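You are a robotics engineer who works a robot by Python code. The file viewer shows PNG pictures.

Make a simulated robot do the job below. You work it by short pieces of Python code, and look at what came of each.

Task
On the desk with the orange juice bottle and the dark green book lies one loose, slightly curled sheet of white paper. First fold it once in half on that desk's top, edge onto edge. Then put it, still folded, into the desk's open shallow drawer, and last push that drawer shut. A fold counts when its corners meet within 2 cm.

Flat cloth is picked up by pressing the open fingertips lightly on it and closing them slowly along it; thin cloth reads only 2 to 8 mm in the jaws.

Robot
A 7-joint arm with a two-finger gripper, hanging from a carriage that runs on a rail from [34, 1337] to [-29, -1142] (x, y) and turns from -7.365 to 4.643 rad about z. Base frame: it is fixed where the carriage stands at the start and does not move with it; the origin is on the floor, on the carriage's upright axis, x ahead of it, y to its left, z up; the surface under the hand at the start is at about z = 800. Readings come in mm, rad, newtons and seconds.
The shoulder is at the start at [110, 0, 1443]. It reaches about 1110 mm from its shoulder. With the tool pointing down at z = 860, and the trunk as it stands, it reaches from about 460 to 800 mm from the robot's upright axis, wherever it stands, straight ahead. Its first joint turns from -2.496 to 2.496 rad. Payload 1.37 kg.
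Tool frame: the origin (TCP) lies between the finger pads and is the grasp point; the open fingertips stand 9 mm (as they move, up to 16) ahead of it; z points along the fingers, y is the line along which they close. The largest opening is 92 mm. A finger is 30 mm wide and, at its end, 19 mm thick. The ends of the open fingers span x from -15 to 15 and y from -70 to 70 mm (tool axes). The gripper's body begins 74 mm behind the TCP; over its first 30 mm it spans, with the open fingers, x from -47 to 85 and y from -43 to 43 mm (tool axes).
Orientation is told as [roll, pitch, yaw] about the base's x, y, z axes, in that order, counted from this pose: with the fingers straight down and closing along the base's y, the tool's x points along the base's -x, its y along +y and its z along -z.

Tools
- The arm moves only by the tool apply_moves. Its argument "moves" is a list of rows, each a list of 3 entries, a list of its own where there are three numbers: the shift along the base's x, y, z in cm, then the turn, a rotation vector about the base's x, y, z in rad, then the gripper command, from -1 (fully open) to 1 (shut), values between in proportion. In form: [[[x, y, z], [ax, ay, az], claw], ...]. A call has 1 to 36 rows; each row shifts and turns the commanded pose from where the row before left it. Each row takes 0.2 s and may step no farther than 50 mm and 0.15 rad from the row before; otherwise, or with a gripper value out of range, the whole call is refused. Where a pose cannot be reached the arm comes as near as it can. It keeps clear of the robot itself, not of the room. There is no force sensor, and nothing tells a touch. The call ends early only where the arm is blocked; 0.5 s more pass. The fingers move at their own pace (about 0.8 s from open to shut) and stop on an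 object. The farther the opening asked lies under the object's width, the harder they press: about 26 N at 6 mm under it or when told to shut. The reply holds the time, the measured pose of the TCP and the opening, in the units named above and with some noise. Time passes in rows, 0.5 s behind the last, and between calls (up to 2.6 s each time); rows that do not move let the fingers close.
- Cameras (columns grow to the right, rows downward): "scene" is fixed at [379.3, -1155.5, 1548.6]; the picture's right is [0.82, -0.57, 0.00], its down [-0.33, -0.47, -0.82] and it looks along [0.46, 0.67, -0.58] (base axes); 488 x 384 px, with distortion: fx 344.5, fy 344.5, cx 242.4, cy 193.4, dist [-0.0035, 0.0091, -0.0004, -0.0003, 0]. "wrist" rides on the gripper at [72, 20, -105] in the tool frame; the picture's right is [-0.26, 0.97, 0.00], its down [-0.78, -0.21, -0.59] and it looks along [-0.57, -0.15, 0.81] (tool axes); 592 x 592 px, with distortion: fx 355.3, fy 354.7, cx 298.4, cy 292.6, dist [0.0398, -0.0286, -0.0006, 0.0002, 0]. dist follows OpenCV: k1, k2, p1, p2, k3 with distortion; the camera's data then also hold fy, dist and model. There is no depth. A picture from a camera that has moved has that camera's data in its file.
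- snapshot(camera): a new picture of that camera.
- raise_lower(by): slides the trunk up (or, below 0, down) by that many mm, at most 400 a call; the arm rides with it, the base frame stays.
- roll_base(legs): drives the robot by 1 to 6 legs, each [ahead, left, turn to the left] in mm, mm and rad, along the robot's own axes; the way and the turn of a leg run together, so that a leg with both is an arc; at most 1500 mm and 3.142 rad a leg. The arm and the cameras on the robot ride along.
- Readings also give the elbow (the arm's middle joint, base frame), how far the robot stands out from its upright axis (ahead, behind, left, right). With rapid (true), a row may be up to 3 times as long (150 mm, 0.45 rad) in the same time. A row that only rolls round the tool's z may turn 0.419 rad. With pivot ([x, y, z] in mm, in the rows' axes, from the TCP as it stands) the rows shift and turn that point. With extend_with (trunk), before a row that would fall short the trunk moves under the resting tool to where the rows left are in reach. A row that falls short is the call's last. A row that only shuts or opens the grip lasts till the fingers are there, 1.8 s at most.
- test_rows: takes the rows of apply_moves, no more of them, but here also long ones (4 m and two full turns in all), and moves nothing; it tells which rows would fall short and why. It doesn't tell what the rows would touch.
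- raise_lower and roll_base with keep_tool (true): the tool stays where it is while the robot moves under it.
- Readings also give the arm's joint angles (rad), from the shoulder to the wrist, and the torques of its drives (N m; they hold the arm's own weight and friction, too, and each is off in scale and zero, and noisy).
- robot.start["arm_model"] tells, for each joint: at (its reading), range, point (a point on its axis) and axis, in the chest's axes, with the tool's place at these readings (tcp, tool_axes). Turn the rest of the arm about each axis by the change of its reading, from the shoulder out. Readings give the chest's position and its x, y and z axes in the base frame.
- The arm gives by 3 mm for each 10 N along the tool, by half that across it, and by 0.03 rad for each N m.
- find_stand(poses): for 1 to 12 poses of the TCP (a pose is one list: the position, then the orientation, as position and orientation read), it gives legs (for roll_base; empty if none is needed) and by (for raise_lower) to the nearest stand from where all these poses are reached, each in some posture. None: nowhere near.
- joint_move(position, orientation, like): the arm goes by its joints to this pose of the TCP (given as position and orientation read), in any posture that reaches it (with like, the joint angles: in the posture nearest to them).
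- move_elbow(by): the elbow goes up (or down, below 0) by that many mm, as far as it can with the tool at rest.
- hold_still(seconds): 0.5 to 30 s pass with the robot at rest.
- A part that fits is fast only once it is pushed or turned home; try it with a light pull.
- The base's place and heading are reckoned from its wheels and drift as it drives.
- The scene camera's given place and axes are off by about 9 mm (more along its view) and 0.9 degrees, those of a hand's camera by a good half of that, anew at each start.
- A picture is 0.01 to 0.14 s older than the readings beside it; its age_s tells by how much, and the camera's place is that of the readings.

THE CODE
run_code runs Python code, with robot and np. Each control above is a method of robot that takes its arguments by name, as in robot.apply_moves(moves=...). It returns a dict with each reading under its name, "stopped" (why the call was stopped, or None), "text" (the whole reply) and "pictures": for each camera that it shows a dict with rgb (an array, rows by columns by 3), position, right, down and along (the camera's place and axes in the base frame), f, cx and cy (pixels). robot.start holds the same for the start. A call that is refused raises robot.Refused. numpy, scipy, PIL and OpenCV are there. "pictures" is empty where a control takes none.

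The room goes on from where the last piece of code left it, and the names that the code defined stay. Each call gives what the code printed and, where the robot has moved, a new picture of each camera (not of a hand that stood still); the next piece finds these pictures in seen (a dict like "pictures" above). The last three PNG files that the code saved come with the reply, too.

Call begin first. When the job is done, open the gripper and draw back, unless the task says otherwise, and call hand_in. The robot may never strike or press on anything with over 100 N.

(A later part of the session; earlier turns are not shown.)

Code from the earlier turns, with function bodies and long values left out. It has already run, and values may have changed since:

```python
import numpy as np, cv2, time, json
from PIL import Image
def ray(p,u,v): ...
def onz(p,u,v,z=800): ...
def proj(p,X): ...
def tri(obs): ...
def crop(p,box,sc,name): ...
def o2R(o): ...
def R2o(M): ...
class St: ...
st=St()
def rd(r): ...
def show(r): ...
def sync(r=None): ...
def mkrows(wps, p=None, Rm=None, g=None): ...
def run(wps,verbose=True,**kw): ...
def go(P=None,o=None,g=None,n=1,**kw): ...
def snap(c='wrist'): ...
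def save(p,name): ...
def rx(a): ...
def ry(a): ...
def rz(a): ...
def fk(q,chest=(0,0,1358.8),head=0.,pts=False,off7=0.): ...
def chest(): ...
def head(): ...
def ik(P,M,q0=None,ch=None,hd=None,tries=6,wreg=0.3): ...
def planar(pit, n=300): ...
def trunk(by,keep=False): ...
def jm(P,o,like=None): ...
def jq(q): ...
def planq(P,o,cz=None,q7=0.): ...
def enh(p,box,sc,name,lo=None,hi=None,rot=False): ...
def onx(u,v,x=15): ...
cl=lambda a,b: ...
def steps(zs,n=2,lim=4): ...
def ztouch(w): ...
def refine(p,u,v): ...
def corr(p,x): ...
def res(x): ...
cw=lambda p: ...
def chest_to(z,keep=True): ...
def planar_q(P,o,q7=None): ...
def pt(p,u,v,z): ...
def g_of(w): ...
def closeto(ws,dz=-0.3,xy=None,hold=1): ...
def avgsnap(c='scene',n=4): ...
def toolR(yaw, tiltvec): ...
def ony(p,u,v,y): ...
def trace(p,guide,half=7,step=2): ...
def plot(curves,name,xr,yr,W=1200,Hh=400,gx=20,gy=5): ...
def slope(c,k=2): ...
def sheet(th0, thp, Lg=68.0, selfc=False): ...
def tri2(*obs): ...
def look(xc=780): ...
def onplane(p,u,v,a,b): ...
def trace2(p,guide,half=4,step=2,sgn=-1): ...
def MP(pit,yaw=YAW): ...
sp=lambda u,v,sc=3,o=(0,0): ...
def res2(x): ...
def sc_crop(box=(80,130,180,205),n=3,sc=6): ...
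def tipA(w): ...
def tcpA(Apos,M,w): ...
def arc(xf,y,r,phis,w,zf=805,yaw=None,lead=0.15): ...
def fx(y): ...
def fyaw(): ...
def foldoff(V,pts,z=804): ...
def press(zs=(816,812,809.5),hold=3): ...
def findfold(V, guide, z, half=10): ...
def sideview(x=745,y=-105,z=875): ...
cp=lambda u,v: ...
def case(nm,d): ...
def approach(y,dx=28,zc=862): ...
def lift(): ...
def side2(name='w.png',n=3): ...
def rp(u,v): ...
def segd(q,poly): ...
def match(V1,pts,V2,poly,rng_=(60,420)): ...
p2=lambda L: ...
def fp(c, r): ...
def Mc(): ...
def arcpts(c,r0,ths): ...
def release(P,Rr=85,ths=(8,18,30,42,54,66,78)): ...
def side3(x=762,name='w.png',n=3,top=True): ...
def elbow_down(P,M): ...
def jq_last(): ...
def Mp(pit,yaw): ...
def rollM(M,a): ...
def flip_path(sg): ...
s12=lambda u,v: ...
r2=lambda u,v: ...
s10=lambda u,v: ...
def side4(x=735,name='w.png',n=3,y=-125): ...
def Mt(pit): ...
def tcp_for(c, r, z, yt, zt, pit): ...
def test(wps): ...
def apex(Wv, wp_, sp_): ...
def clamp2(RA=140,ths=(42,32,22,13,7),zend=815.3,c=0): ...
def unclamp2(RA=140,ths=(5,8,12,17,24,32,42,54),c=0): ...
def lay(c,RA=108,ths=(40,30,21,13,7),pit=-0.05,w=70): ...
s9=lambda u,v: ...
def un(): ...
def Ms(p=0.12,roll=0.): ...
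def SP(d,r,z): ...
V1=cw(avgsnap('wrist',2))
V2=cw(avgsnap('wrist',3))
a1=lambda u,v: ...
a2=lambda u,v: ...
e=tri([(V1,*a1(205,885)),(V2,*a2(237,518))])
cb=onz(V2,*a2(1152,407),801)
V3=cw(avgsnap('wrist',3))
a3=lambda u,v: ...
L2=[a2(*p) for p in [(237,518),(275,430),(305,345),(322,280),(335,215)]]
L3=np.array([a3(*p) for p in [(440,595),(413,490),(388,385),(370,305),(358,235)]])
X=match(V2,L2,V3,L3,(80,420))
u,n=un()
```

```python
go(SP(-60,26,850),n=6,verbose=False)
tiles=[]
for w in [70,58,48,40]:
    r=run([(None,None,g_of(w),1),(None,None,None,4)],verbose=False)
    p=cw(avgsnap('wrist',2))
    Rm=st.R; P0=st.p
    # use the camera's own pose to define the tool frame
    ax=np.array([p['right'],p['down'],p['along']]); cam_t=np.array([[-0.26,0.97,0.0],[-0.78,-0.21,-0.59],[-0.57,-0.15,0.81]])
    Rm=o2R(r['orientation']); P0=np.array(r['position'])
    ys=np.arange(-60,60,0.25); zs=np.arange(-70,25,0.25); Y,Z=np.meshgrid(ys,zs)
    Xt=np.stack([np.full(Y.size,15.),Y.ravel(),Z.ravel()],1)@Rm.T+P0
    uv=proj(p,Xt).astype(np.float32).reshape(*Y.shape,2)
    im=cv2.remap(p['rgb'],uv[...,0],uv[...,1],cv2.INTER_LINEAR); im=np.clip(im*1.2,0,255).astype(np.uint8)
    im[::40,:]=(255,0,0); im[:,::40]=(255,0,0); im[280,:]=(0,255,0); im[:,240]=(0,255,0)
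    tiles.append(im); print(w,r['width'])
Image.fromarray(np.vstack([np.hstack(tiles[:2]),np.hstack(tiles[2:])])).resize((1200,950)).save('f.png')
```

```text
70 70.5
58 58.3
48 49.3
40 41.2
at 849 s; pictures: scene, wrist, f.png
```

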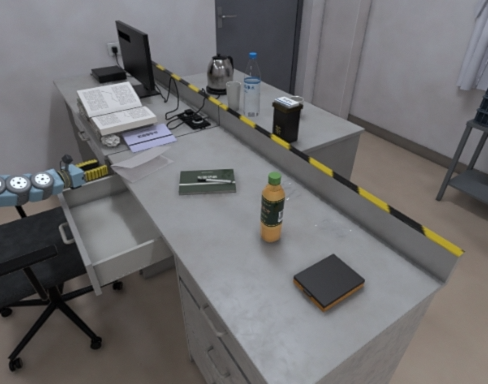

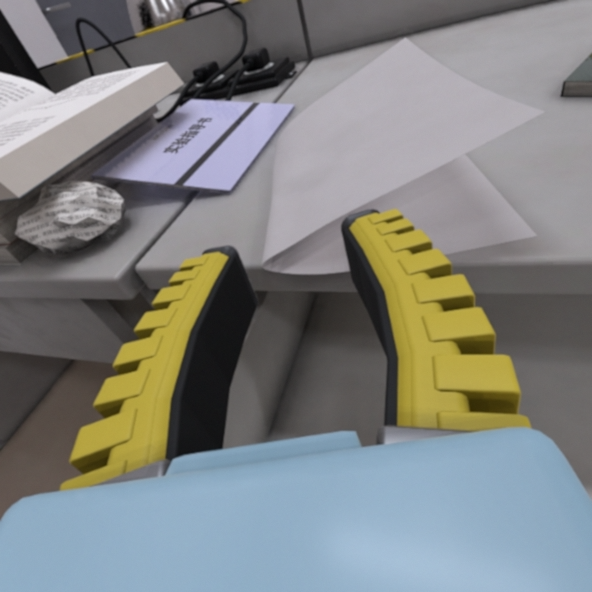

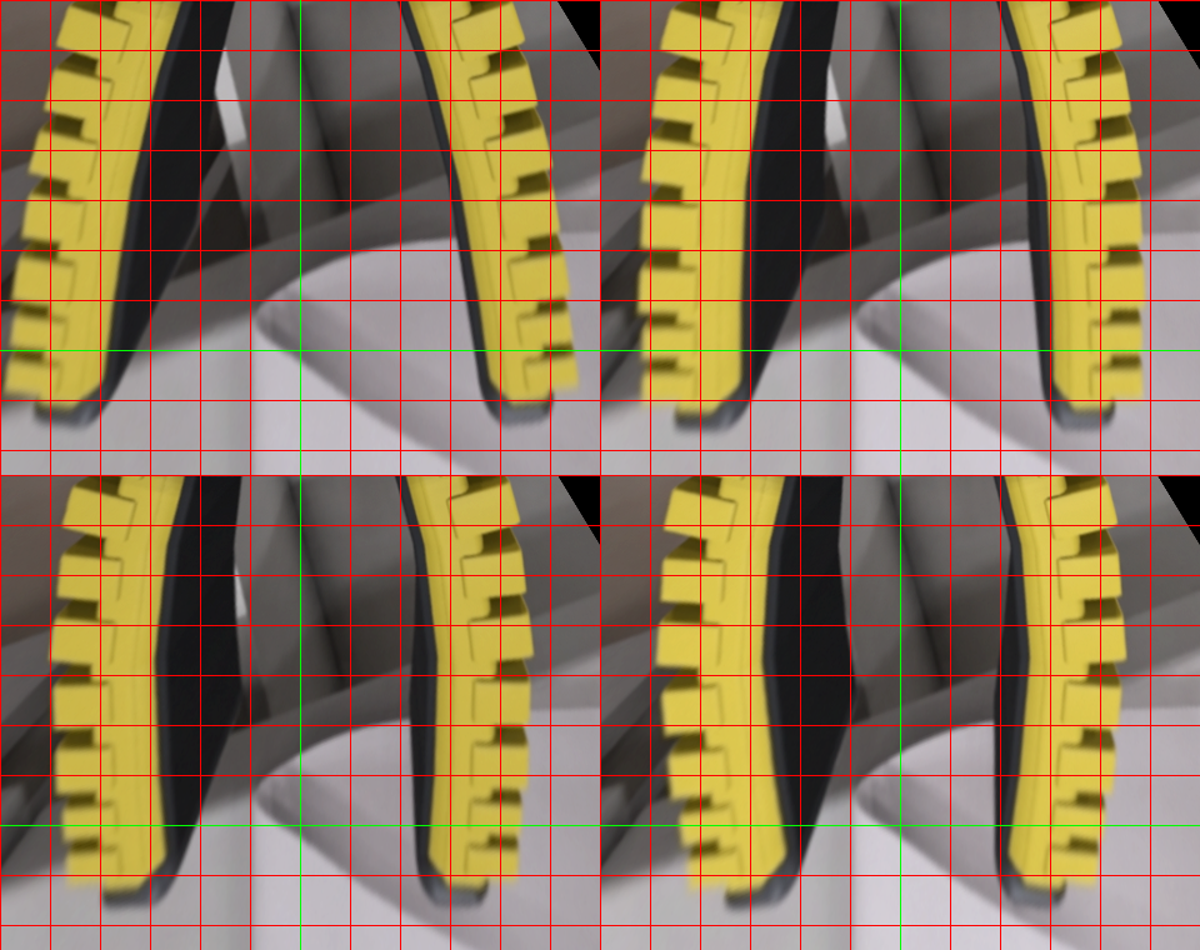

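```python
N0=np.array([644.5,130.3]); PITS=0.08
OW=[41,49,58,70]; OY=[41,45,50,57]; OZ=[11,11,10,8]; PYW=[21,25.5,30.5,37.5]
def pinpose(d,rpin,zpin,w,roll,p=None):
    M=Ms(PITS if p is None else p,roll); loc=np.array([-15,np.interp(w,OW,OY),np.interp(w,OW,OZ)])
    return SP(d,rpin,zpin)-M@loc,M
P_,M_=pinpose(-15,83,804.5,70,0.083); print(P_)
run([(P_+[0,0,10]-25*un()[0],M_,g_of(70),6),(P_,None,None,5)])
W=cw(avgsnap('wrist',1)); enh(W,(130,50,560,380),2.4,'w0.png',50,185)
P_,M_=pinpose(15,83,804.5,70,0.083)
run([(P_,None,None,8)])
W=cw(avgsnap('wrist',1)); enh(W,(130,50,560,380),2.4,'w1.png',50,185)
```

```text
[631.772  97.912 824.75 ]
t 851.3 pos [632.6, 97.2, 826.8] ori [-0.833, 1.456, 2.596] w 70.1 stop None
  q [0.396, -0.037, -0.155, 0.276, 1.868, -0.229, 0.822] tau [-0.53, 11.09, -8.58, 7.65, 0.51, -1.15, -0.08] elbow [194.4, 57.1, 956.3] trunk [-379.0, 202.0]
t 853.3 pos [660.8, 106.8, 824.6] ori [-0.833, 1.456, 2.6] w 70.1 stop None
  q [0.428, -0.01, -0.182, 0.246, 1.869, -0.225, 0.757] tau [-0.38, 12.45, -9.54, 7.74, 0.49, -1.26, -0.14] elbow [223.6, 56.7, 957.6] trunk [-379.0, 202.0]
at 853 s; pictures: scene, wrist, w0.png, w1.png
```

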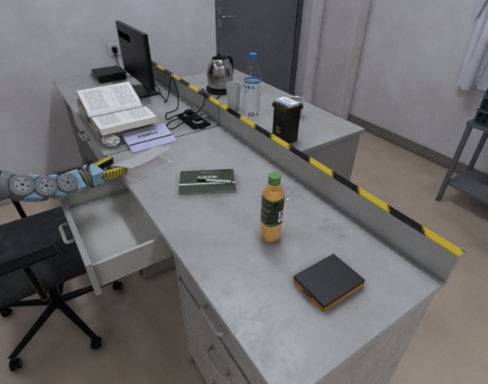

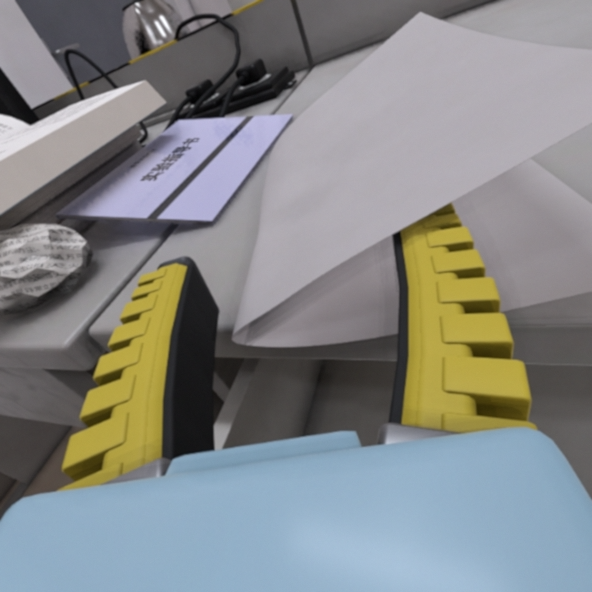

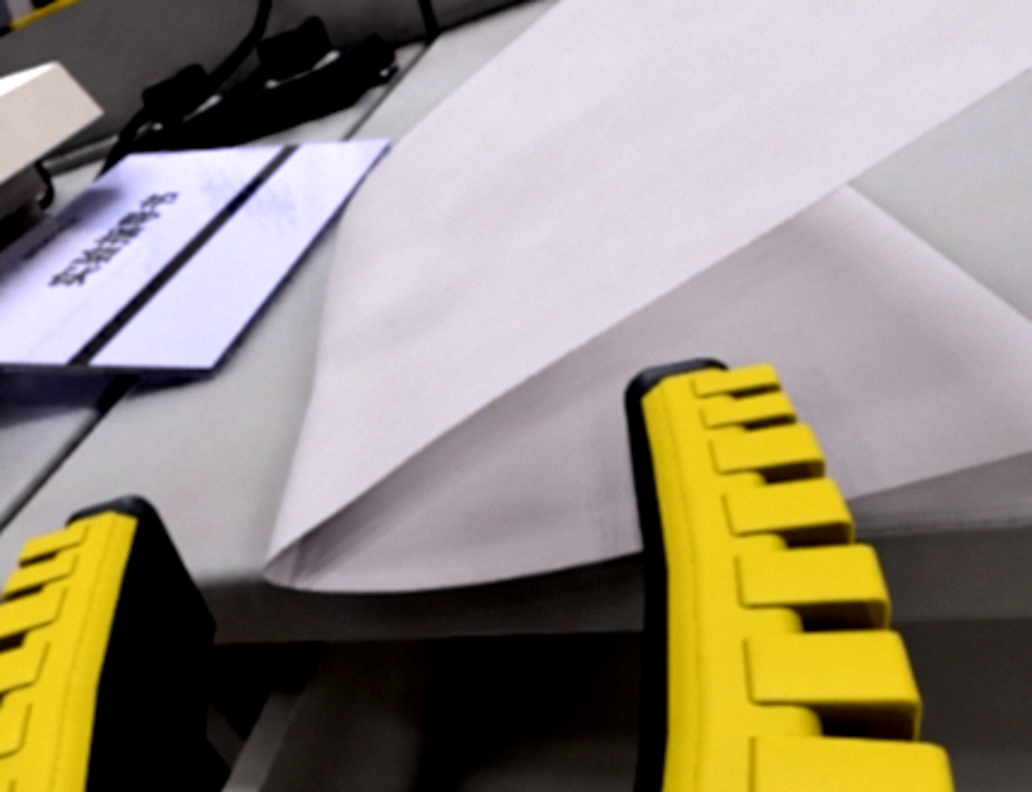

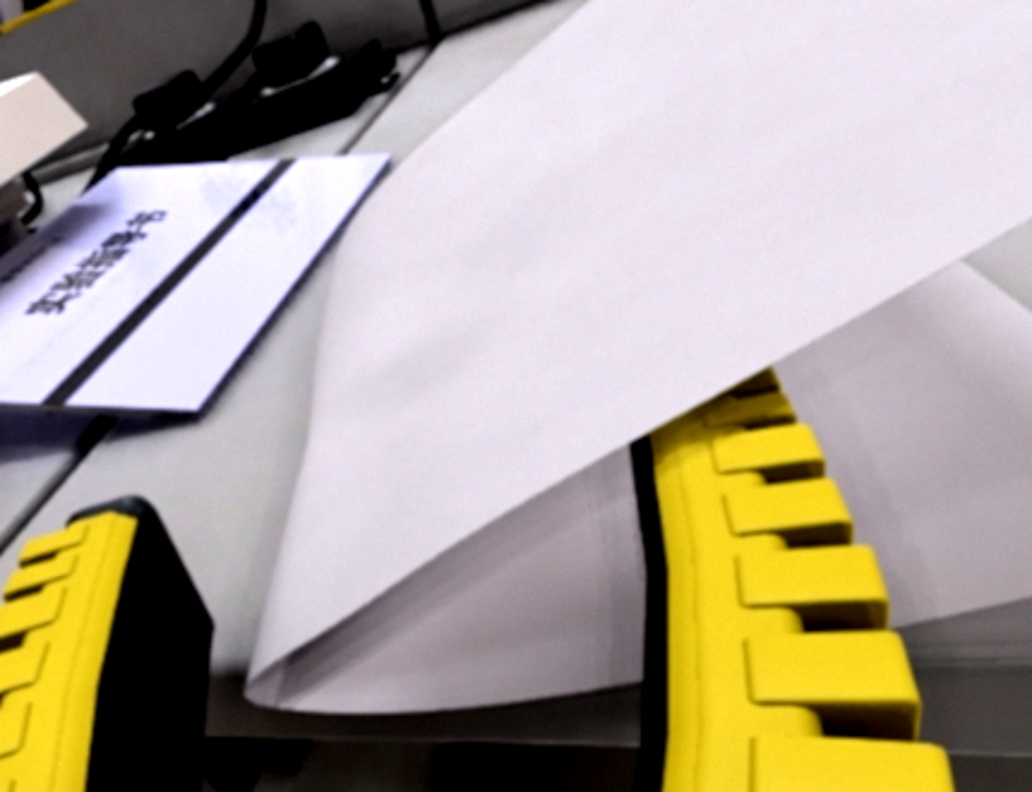

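```python
P_,M_=pinpose(58,82,803.5,70,0.083)
run([(P_,None,None,12)])
W=cw(avgsnap('wrist',1)); enh(W,(130,50,560,460),2.2,'w0.png',50,185)
for z in (802,801,800,799):
    P_,M_=pinpose(58,82,z,70,0.083)
    r=run([(P_,None,None,2)],verbose=False); print(z,(np.array(r['position'])-P_).round(1),r['joint torques'])
W=cw(avgsnap('wrist',1)); enh(W,(130,50,560,460),2.2,'w1.png',50,185)
```

```text
t 856.1 pos [700.5, 119.6, 823.4] ori [-0.827, 1.454, 2.602] w 70.1 stop None
  q [0.513, 0.03, -0.223, 0.187, 1.908, -0.223, 0.602] tau [-0.85, 12.93, -11.9, 6.68, 0.45, -1.36, -0.18] elbow [270.5, 54.7, 969.5] trunk [-379.0, 202.0]
802 [-0.4  0.5  1.3] [-0.59, 11.92, -12.41, 6.05, 0.48, -1.46, -0.19]
801 [ 0.3 -0.   1. ] [-1.06, 10.83, -13.0, 5.65, 0.39, -1.46, -0.17]
800 [-0.2  1.   1.2] [0.49, 12.84, -13.18, 6.62, 0.42, -1.42, -0.19]
799 [0.8 0.7 1. ] [-0.98, 9.9, -11.96, 3.52, 0.3, -0.3, -0.11]
at 859 s; pictures: scene, wrist, w0.png, w1.png
```

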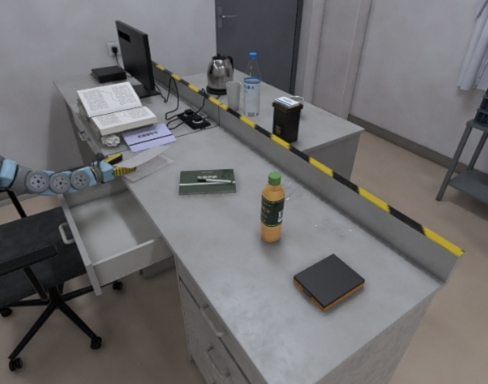

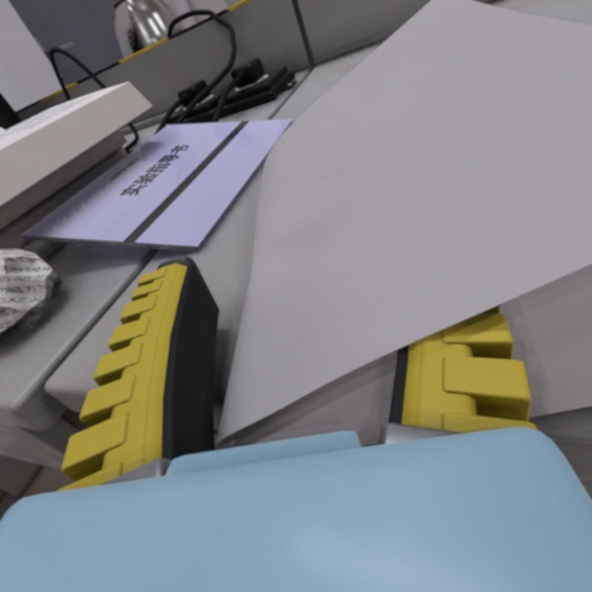

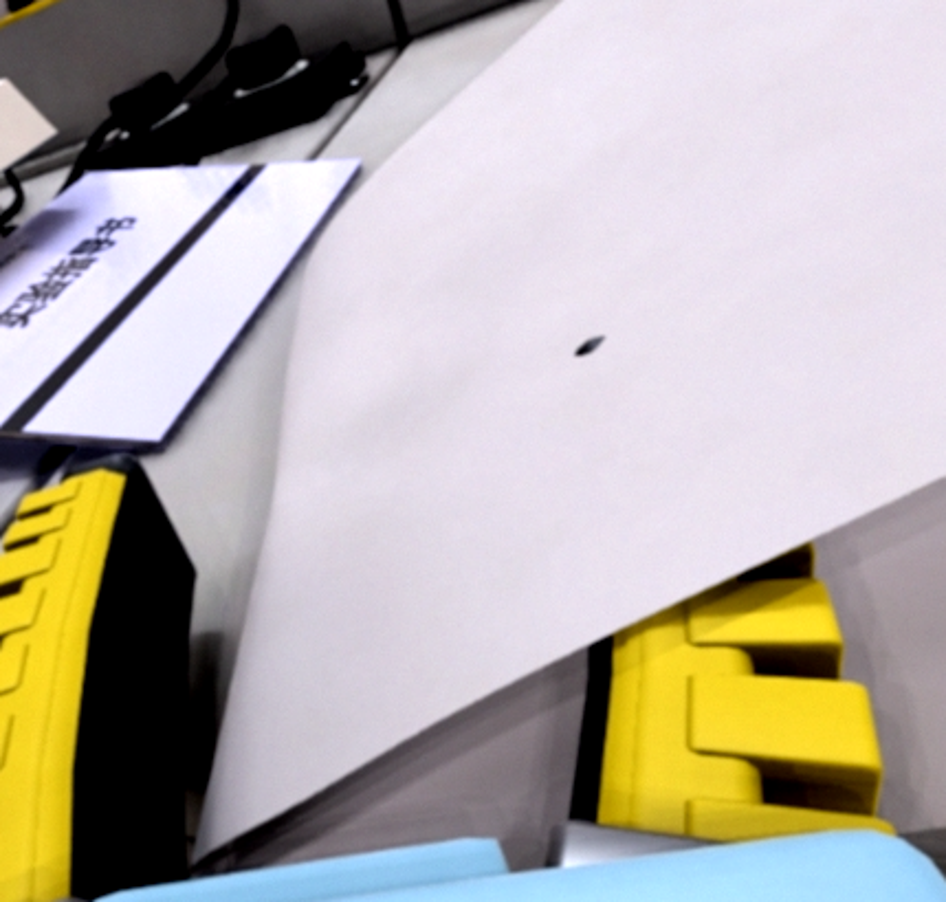

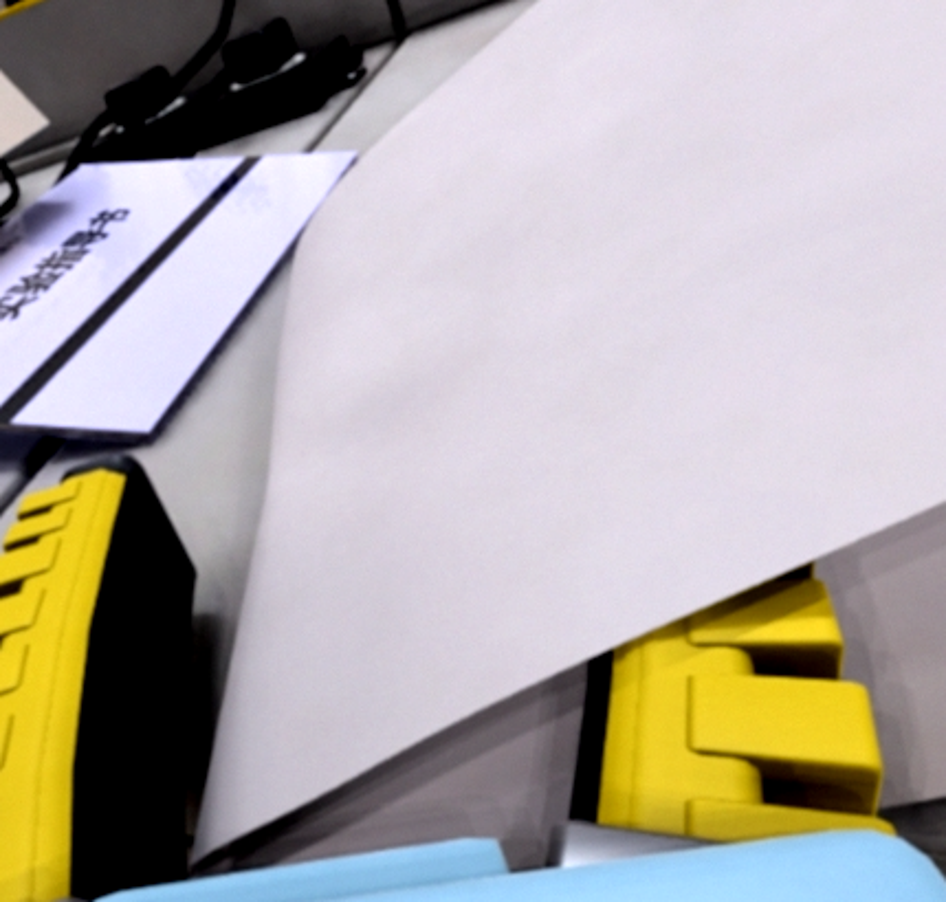

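```python
def curl(seq,d=58,rp_=82,z=798,name='w1.png'):
    ims=[]
    for w,ro in seq:
        P_,M_=pinpose(d,rp_,z,w,ro)
        r=run([(P_,M_,g_of(w),1),(None,None,None,2)],verbose=False); print(w,r['width'],(np.array(r['position'])-P_).round(1),r['joint torques'])
        W=snap('wrist'); im=np.clip((W['rgb'][130:470,130:540].astype(float)-50)/135,0,1)*255
        ims.append(np.array(Image.fromarray(im.astype(np.uint8)).resize((615,510),Image.BICUBIC)))
    if len(ims)%2: ims.append(ims[0]*0)
    Image.fromarray(np.vstack([np.hstack(ims[i:i+2]) for i in range(0,len(ims),2)])).save(name)
curl([(66,0.083),(62,0.085),(57,0.13),(52.5,0.175)])
Image.fromarray(sc_crop(box=(95,135,185,195),n=3,sc=11)).save('s.png')
```

```text
66 64.0 [0.4 0.3 2.1] [0.72, 5.91, -8.53, -0.41, 0.24, 2.19, -0.13]
62 61.8 [1.5 1.7 1.9] [0.54, 5.74, -8.56, 1.33, 0.41, 1.71, -0.12]
57 54.4 [0.8 0.6 1.4] [0.49, 11.92, -12.15, 6.64, 0.54, -1.32, -0.16]
52.5 52.2 [-0.5  0.3  1. ] [0.53, 12.48, -11.76, 6.97, 0.55, -1.11, -0.24]
at 864 s; pictures: scene, wrist, w1.png, s.png
```

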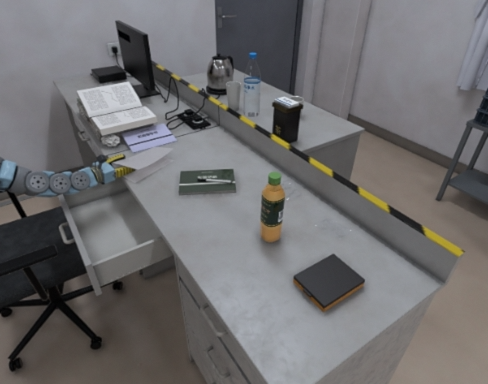

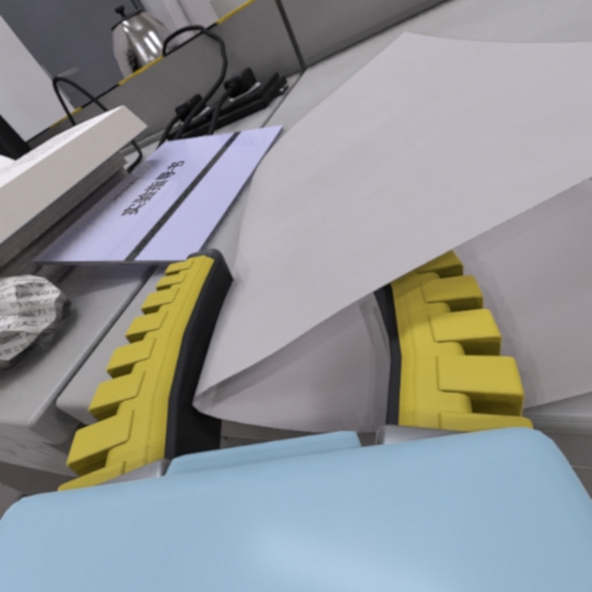

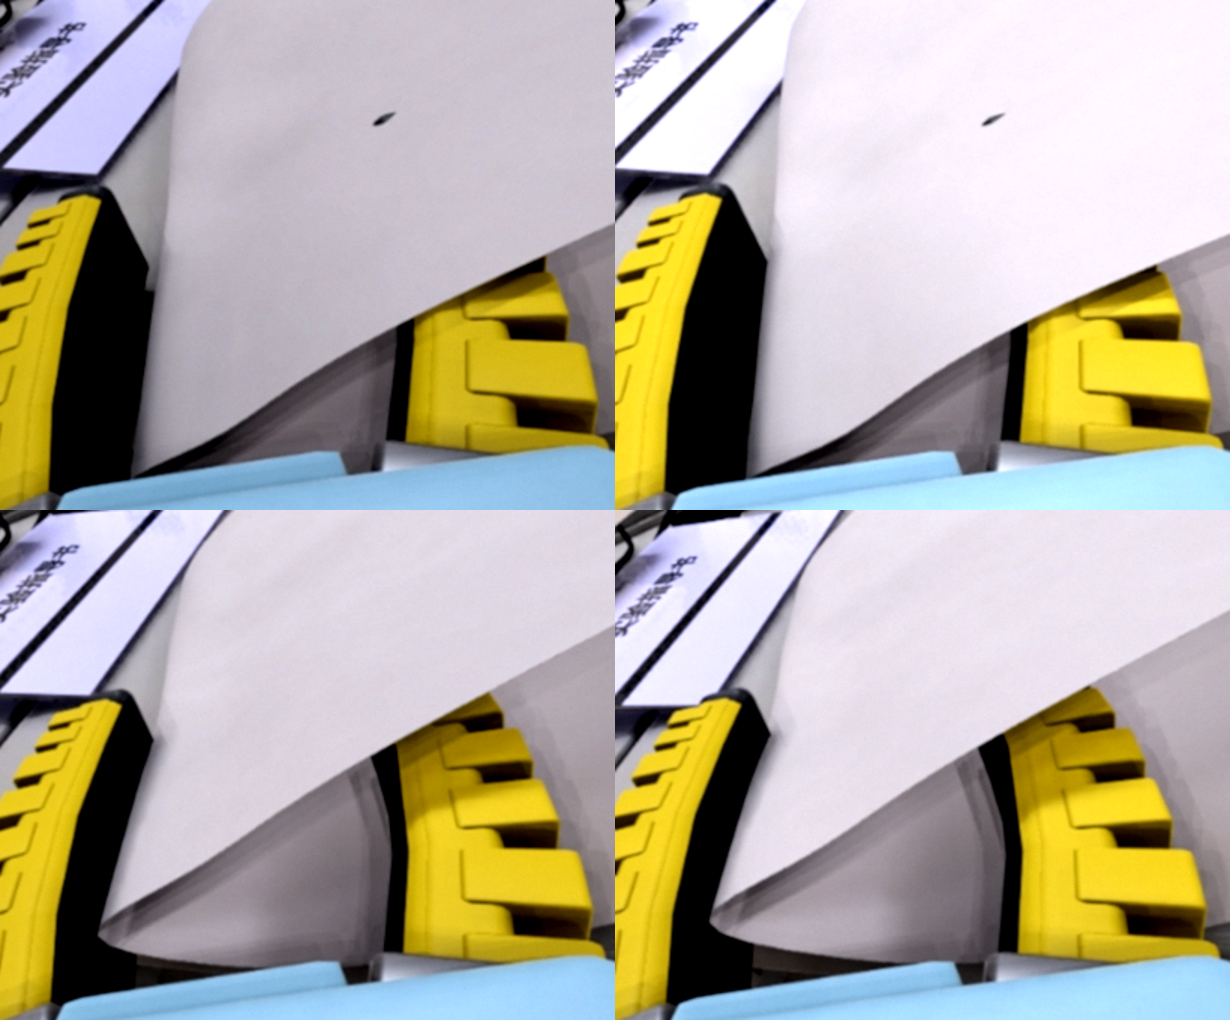

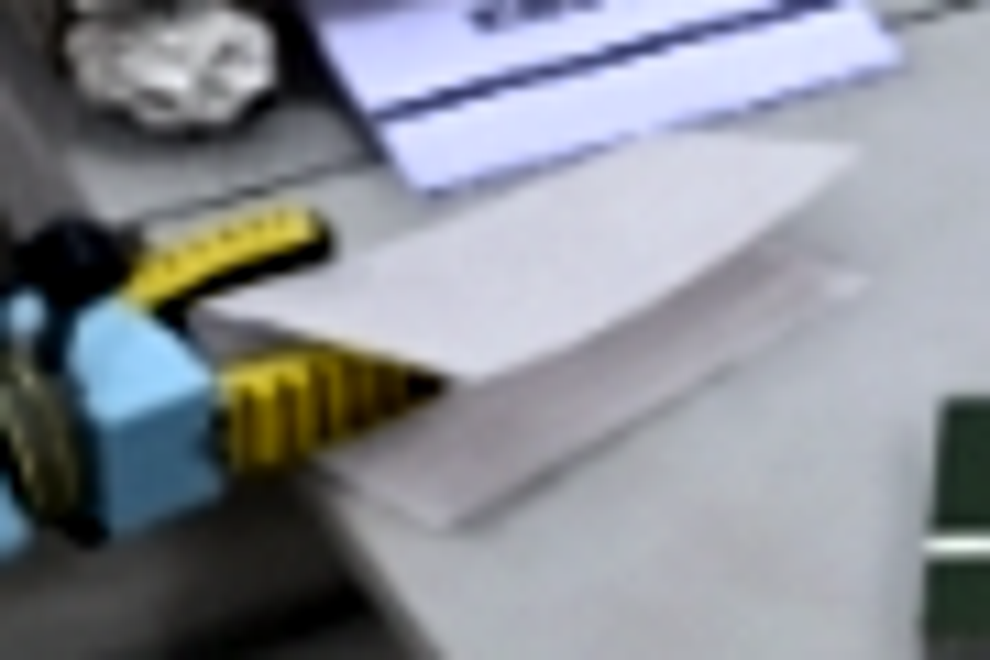

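```python
def seek(pose_fn,z0,zmin,dz=0.8,thr=1.0,base=None):
    z=z0
    while z>zmin:
        P_,M_=pose_fn(z); r=run([(P_,M_,None,1)],verbose=False); t=r['joint torques'][5]
        if base is None: base=t
        if abs(t-base)>thr: print('touch at',round(z,1),t,r['width']); return z
        z-=dz
    print('no touch',t); return None
z1=seek(lambda z:pinpose(58,82,z,52.5,0.175),798,792)
```

```text
touch at 797.2 0.11 52.2
at 865 s; pictures: scene, wrist
```

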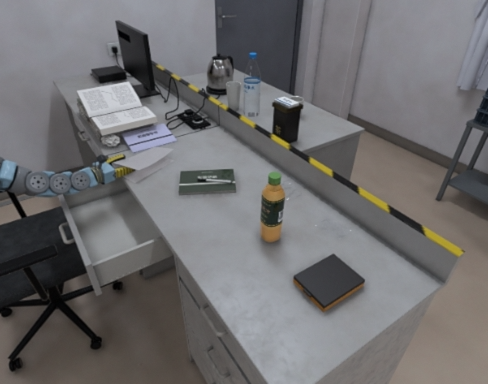

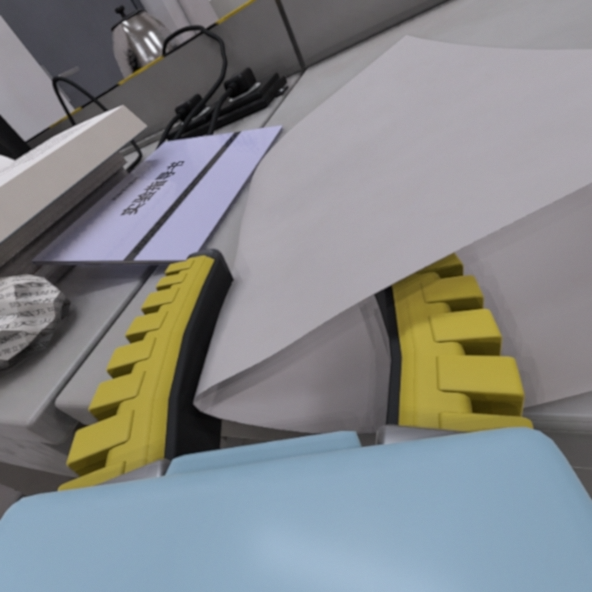

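```python
def prof(Wv,pts,dd=2):
    u,n=un(); out=[]
    for p in pts:
        o,d=ray(Wv,*p); X=o+d*((SP(dd,0,0)-o)@u)/(d@u); out.append((round((X-SP(0,0,0))@n),round(X[2])))
    return out
W=cw(avgsnap('wrist',2)); enh(W,(130,200,450,460),3.5,'w1.png',50,185)
print(prof(W,[(197,403),(215,415),(260,427),(330,433),(230,382),(280,352),(390,283)]))
u,n=un(); 
for nm,loc in [('Rr pad low tip',[-15,-27,8]),('Rr pad low near',[-15,-26,-45]),('Rr pad top near',[15,-26,-45]),('F low tip',[-15,28,12]),('F top tip',[15,28,12])]:
    X=st.p+st.R@np.array(loc); print(nm,round((X-SP(0,0,0))@u),round((X-SP(0,0,0))@n),round(X[2],1),proj(W,X).round(0))
```

```text
[(14, 833), (14, 826), (22, 815), (39, 802), (26, 837), (42, 841), (70, 850)]
Rr pad low tip 56 9 810.2 [[244. 318.]]
Rr pad low near 4 10 814.3 [[225. 433.]]
Rr pad top near 6 15 843.8 [[181. 365.]]
F low tip 60 63 800.4 [[373. 286.]]
F top tip 62 69 829.8 [[362. 219.]]
at 865 s; pictures: w1.png
```

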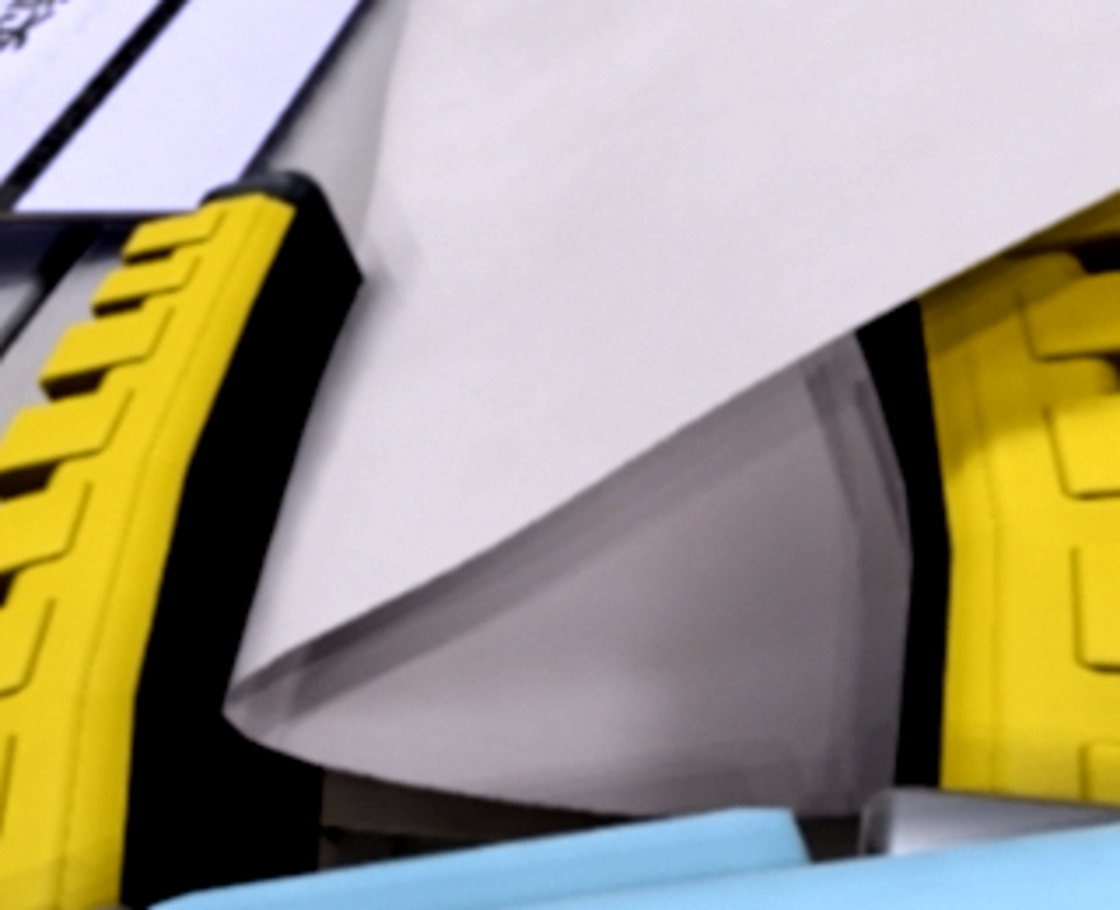

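```python
def pinpose(d,rpin,zpin,w,roll,p=None):
    M=Ms(PITS if p is None else p,roll); loc=np.array([-15,w/2+6,12])
    return SP(d,rpin,zpin)-M@loc,M
X=st.p+st.R@np.array([-15,52.5/2+6,12]); u,n=un(); dP,rP=(X-SP(0,0,0))@u,(X-SP(0,0,0))@n; print(dP,rP,X[2])
curl([(48.5,0.18),(44.5,0.19),(40.5,0.2),(36.5,0.21)],d=dP,rp_=rP,z=797.6)
Image.fromarray(sc_crop(box=(95,135,185,195),n=3,sc=11)).save('s.png')
```

```text
59.58890235386831 67.52999058109137 799.6392471385883
48.5 46.6 [0.2 0.9 3.6] [0.34, 2.73, -6.2, -4.97, 0.22, 4.12, -0.12]
44.5 43.6 [2.5 1.  2.8] [0.09, 3.71, -5.26, -4.93, 0.16, 5.01, -0.03]
40.5 40.3 [0.3 2.6 3. ] [1.27, -1.12, -1.61, -9.06, 0.11, 7.48, 0.04]
36.5 34.3 [0.5 1.7 2.7] [-0.57, -2.13, -2.53, -10.14, 0.01, 6.65, 0.0]
at 870 s; pictures: scene, wrist, w1.png, s.png
```

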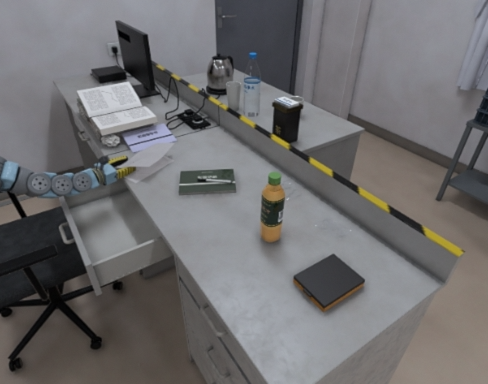

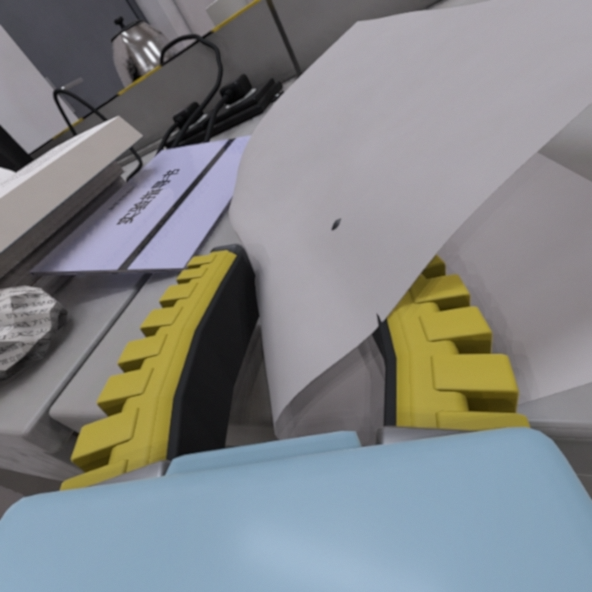

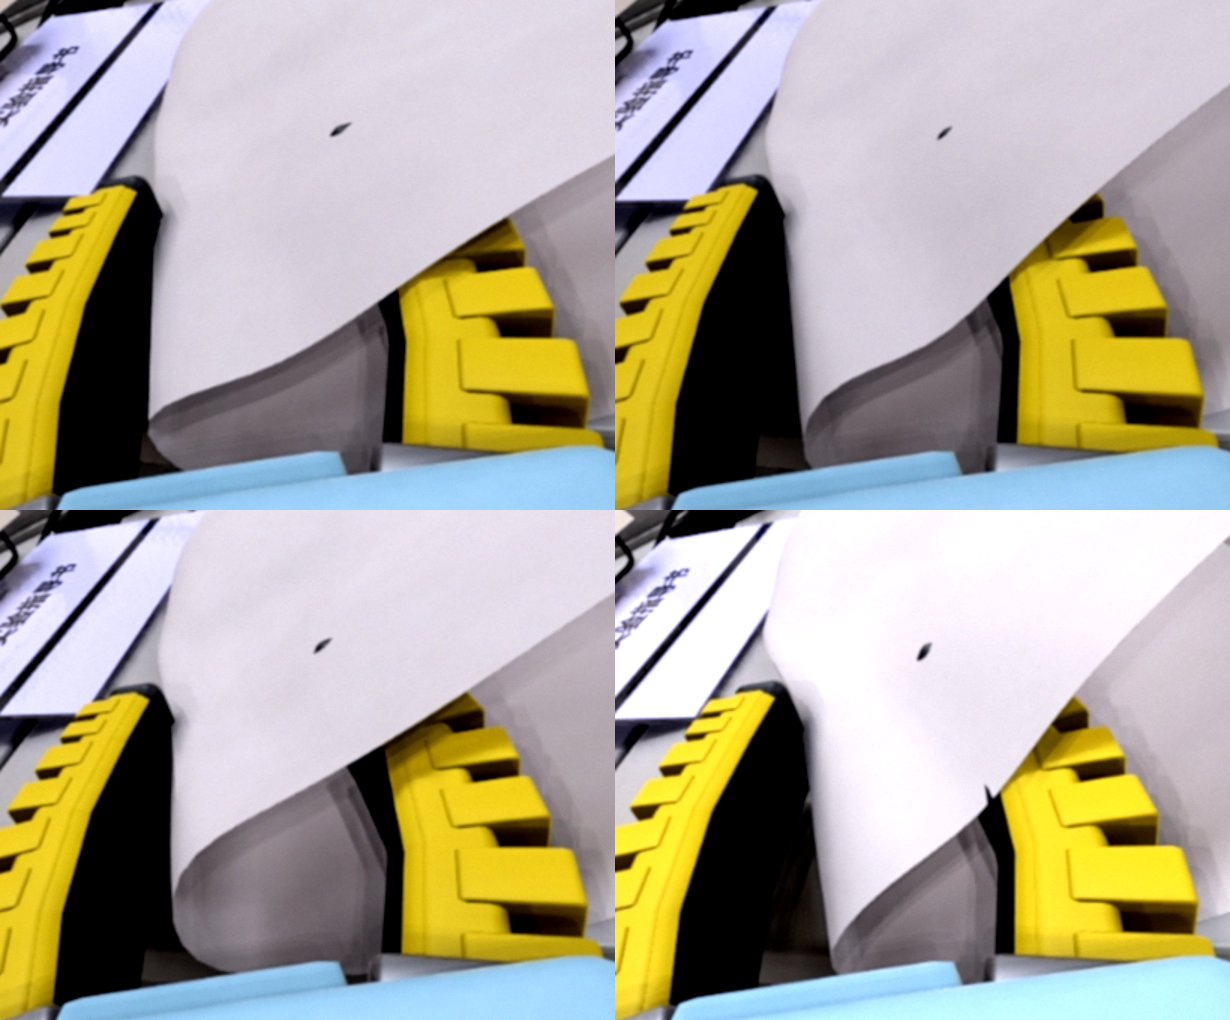

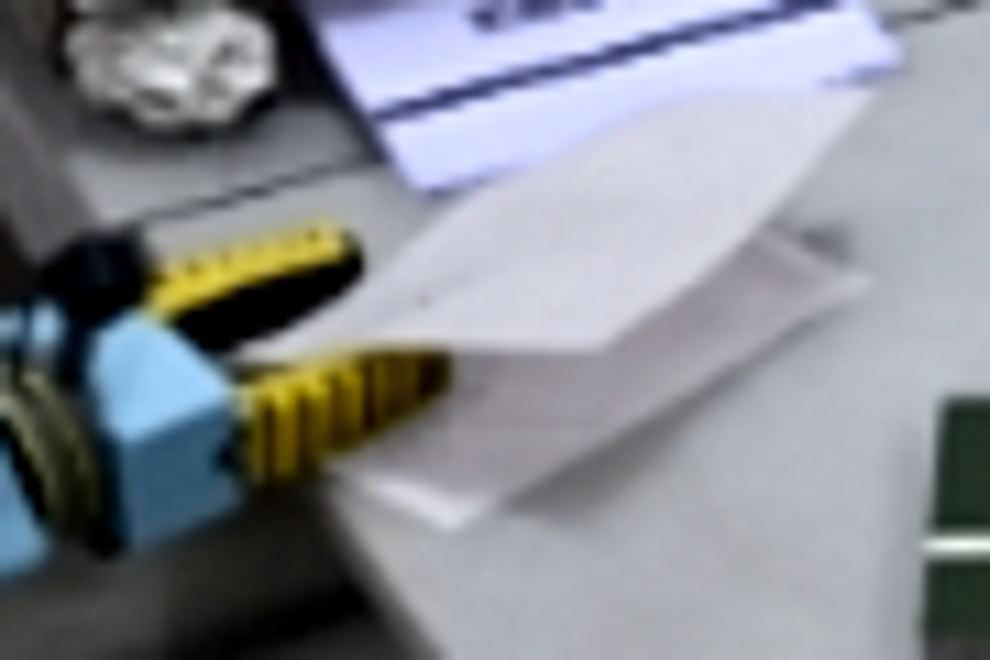

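```python
print(st.p, st.g)
W=cw(avgsnap('wrist',2)); enh(W,(130,130,540,470),2.6,'w0.png',50,185)
curl([(44,0.19),(52,0.175),(60,0.13),(68,0.1)],d=dP,rp_=rP,z=798.8)
```

```text
[705.009  99.268 818.222] 0.20910075839653297
44 44.7 [ 0.3 -0.4  1.8] [-1.25, 1.5, -7.48, -6.3, 0.1, 2.83, -0.05]
52 52.3 [ 0.5 -0.5  1.1] [-0.61, 2.05, -7.84, -4.93, 0.08, 2.99, -0.06]
60 60.0 [ 1.5 -2.1  2.4] [-0.81, 2.59, -8.75, -3.77, 0.15, 1.91, -0.02]
68 68.8 [ 0.9 -1.9  2.1] [-0.81, 1.97, -8.46, -3.72, 0.09, 1.95, -0.03]
at 874 s; pictures: scene, wrist, w0.png, w1.png
```

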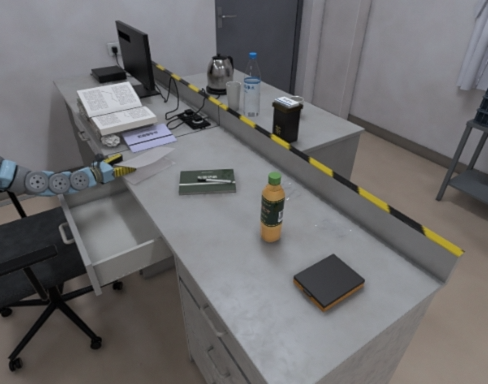

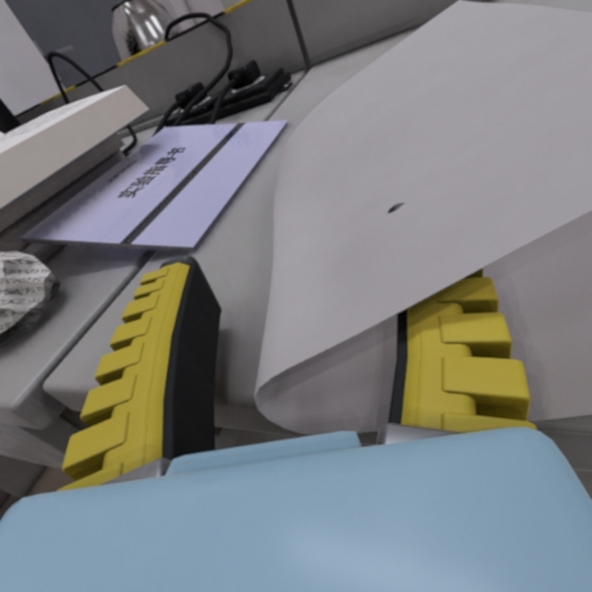

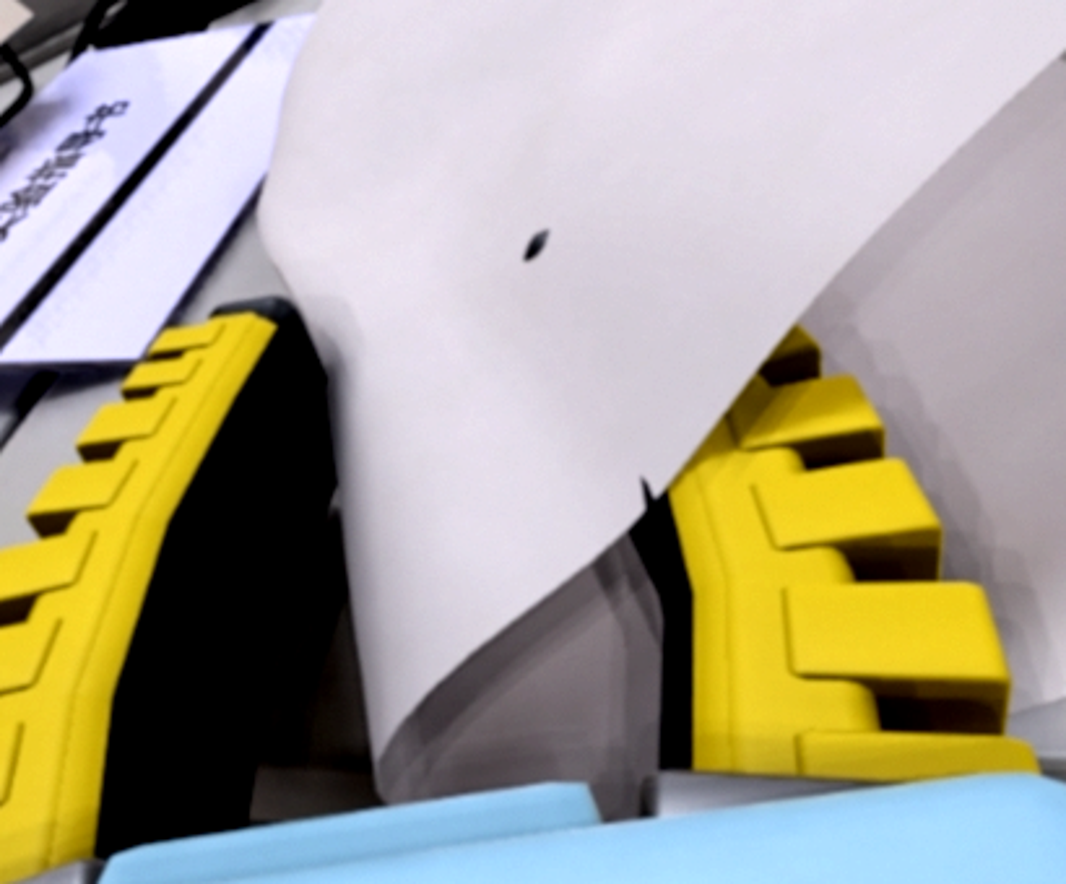

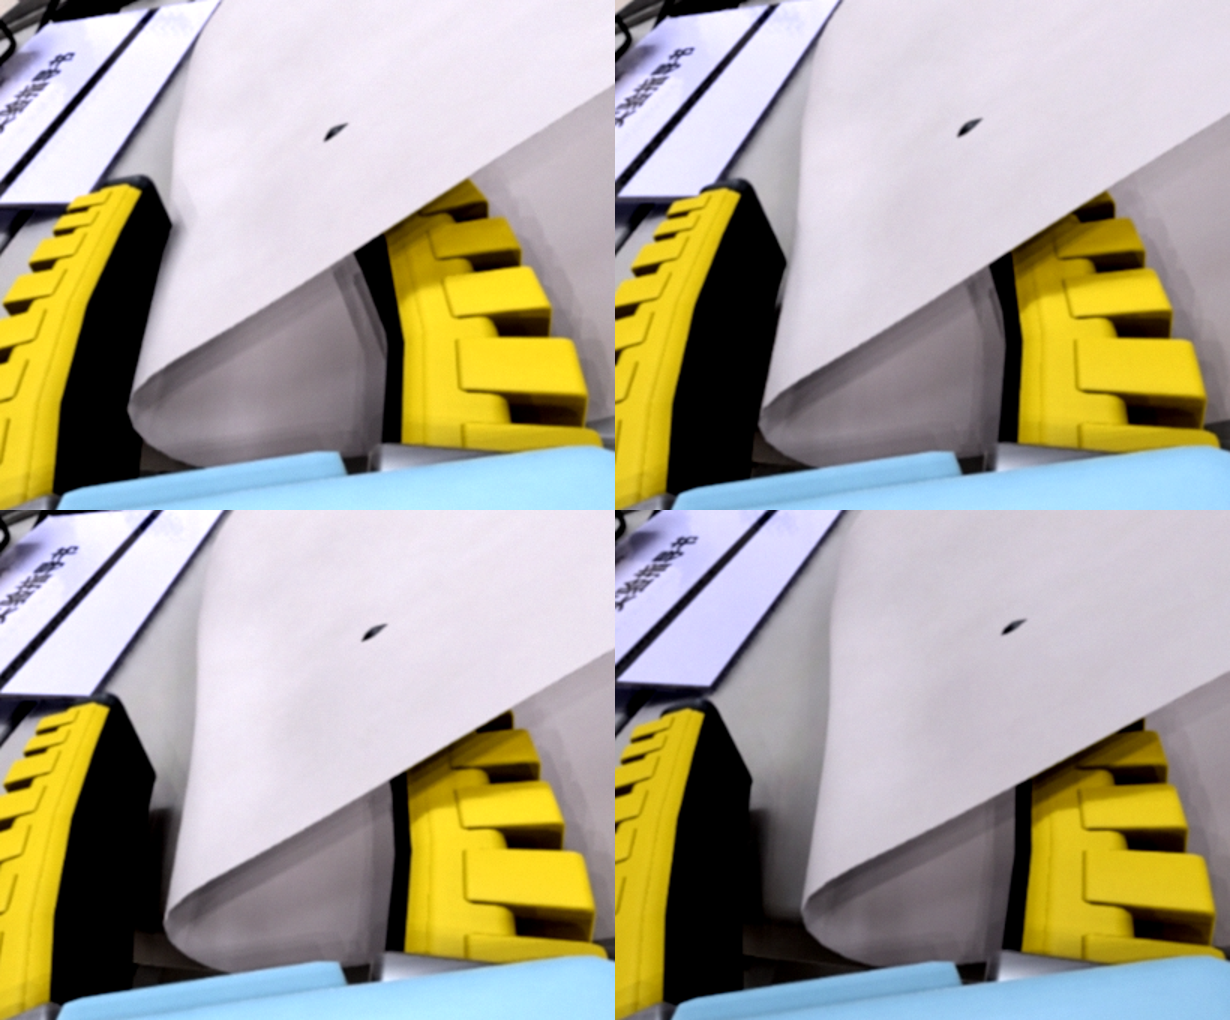

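```python
ims=[sc_crop(box=(95,135,185,195),n=1,sc=6)]
P_,M_=pinpose(dP,rP,803.5,68,0.1); run([(P_,M_,None,3)],verbose=False)
P_,M_=pinpose(dP-28,rP+6,803.5,68,0.1); run([(P_,M_,None,4)],verbose=False)
ims.append(sc_crop(box=(95,135,185,195),n=1,sc=6))
W=cw(avgsnap('wrist',1)); enh(W,(130,30,592,460),2,'w0.png',50,185)
Image.fromarray(np.hstack(ims)).save('s.png')
```

```text
at 876 s; pictures: scene, wrist, w0.png, s.png
```

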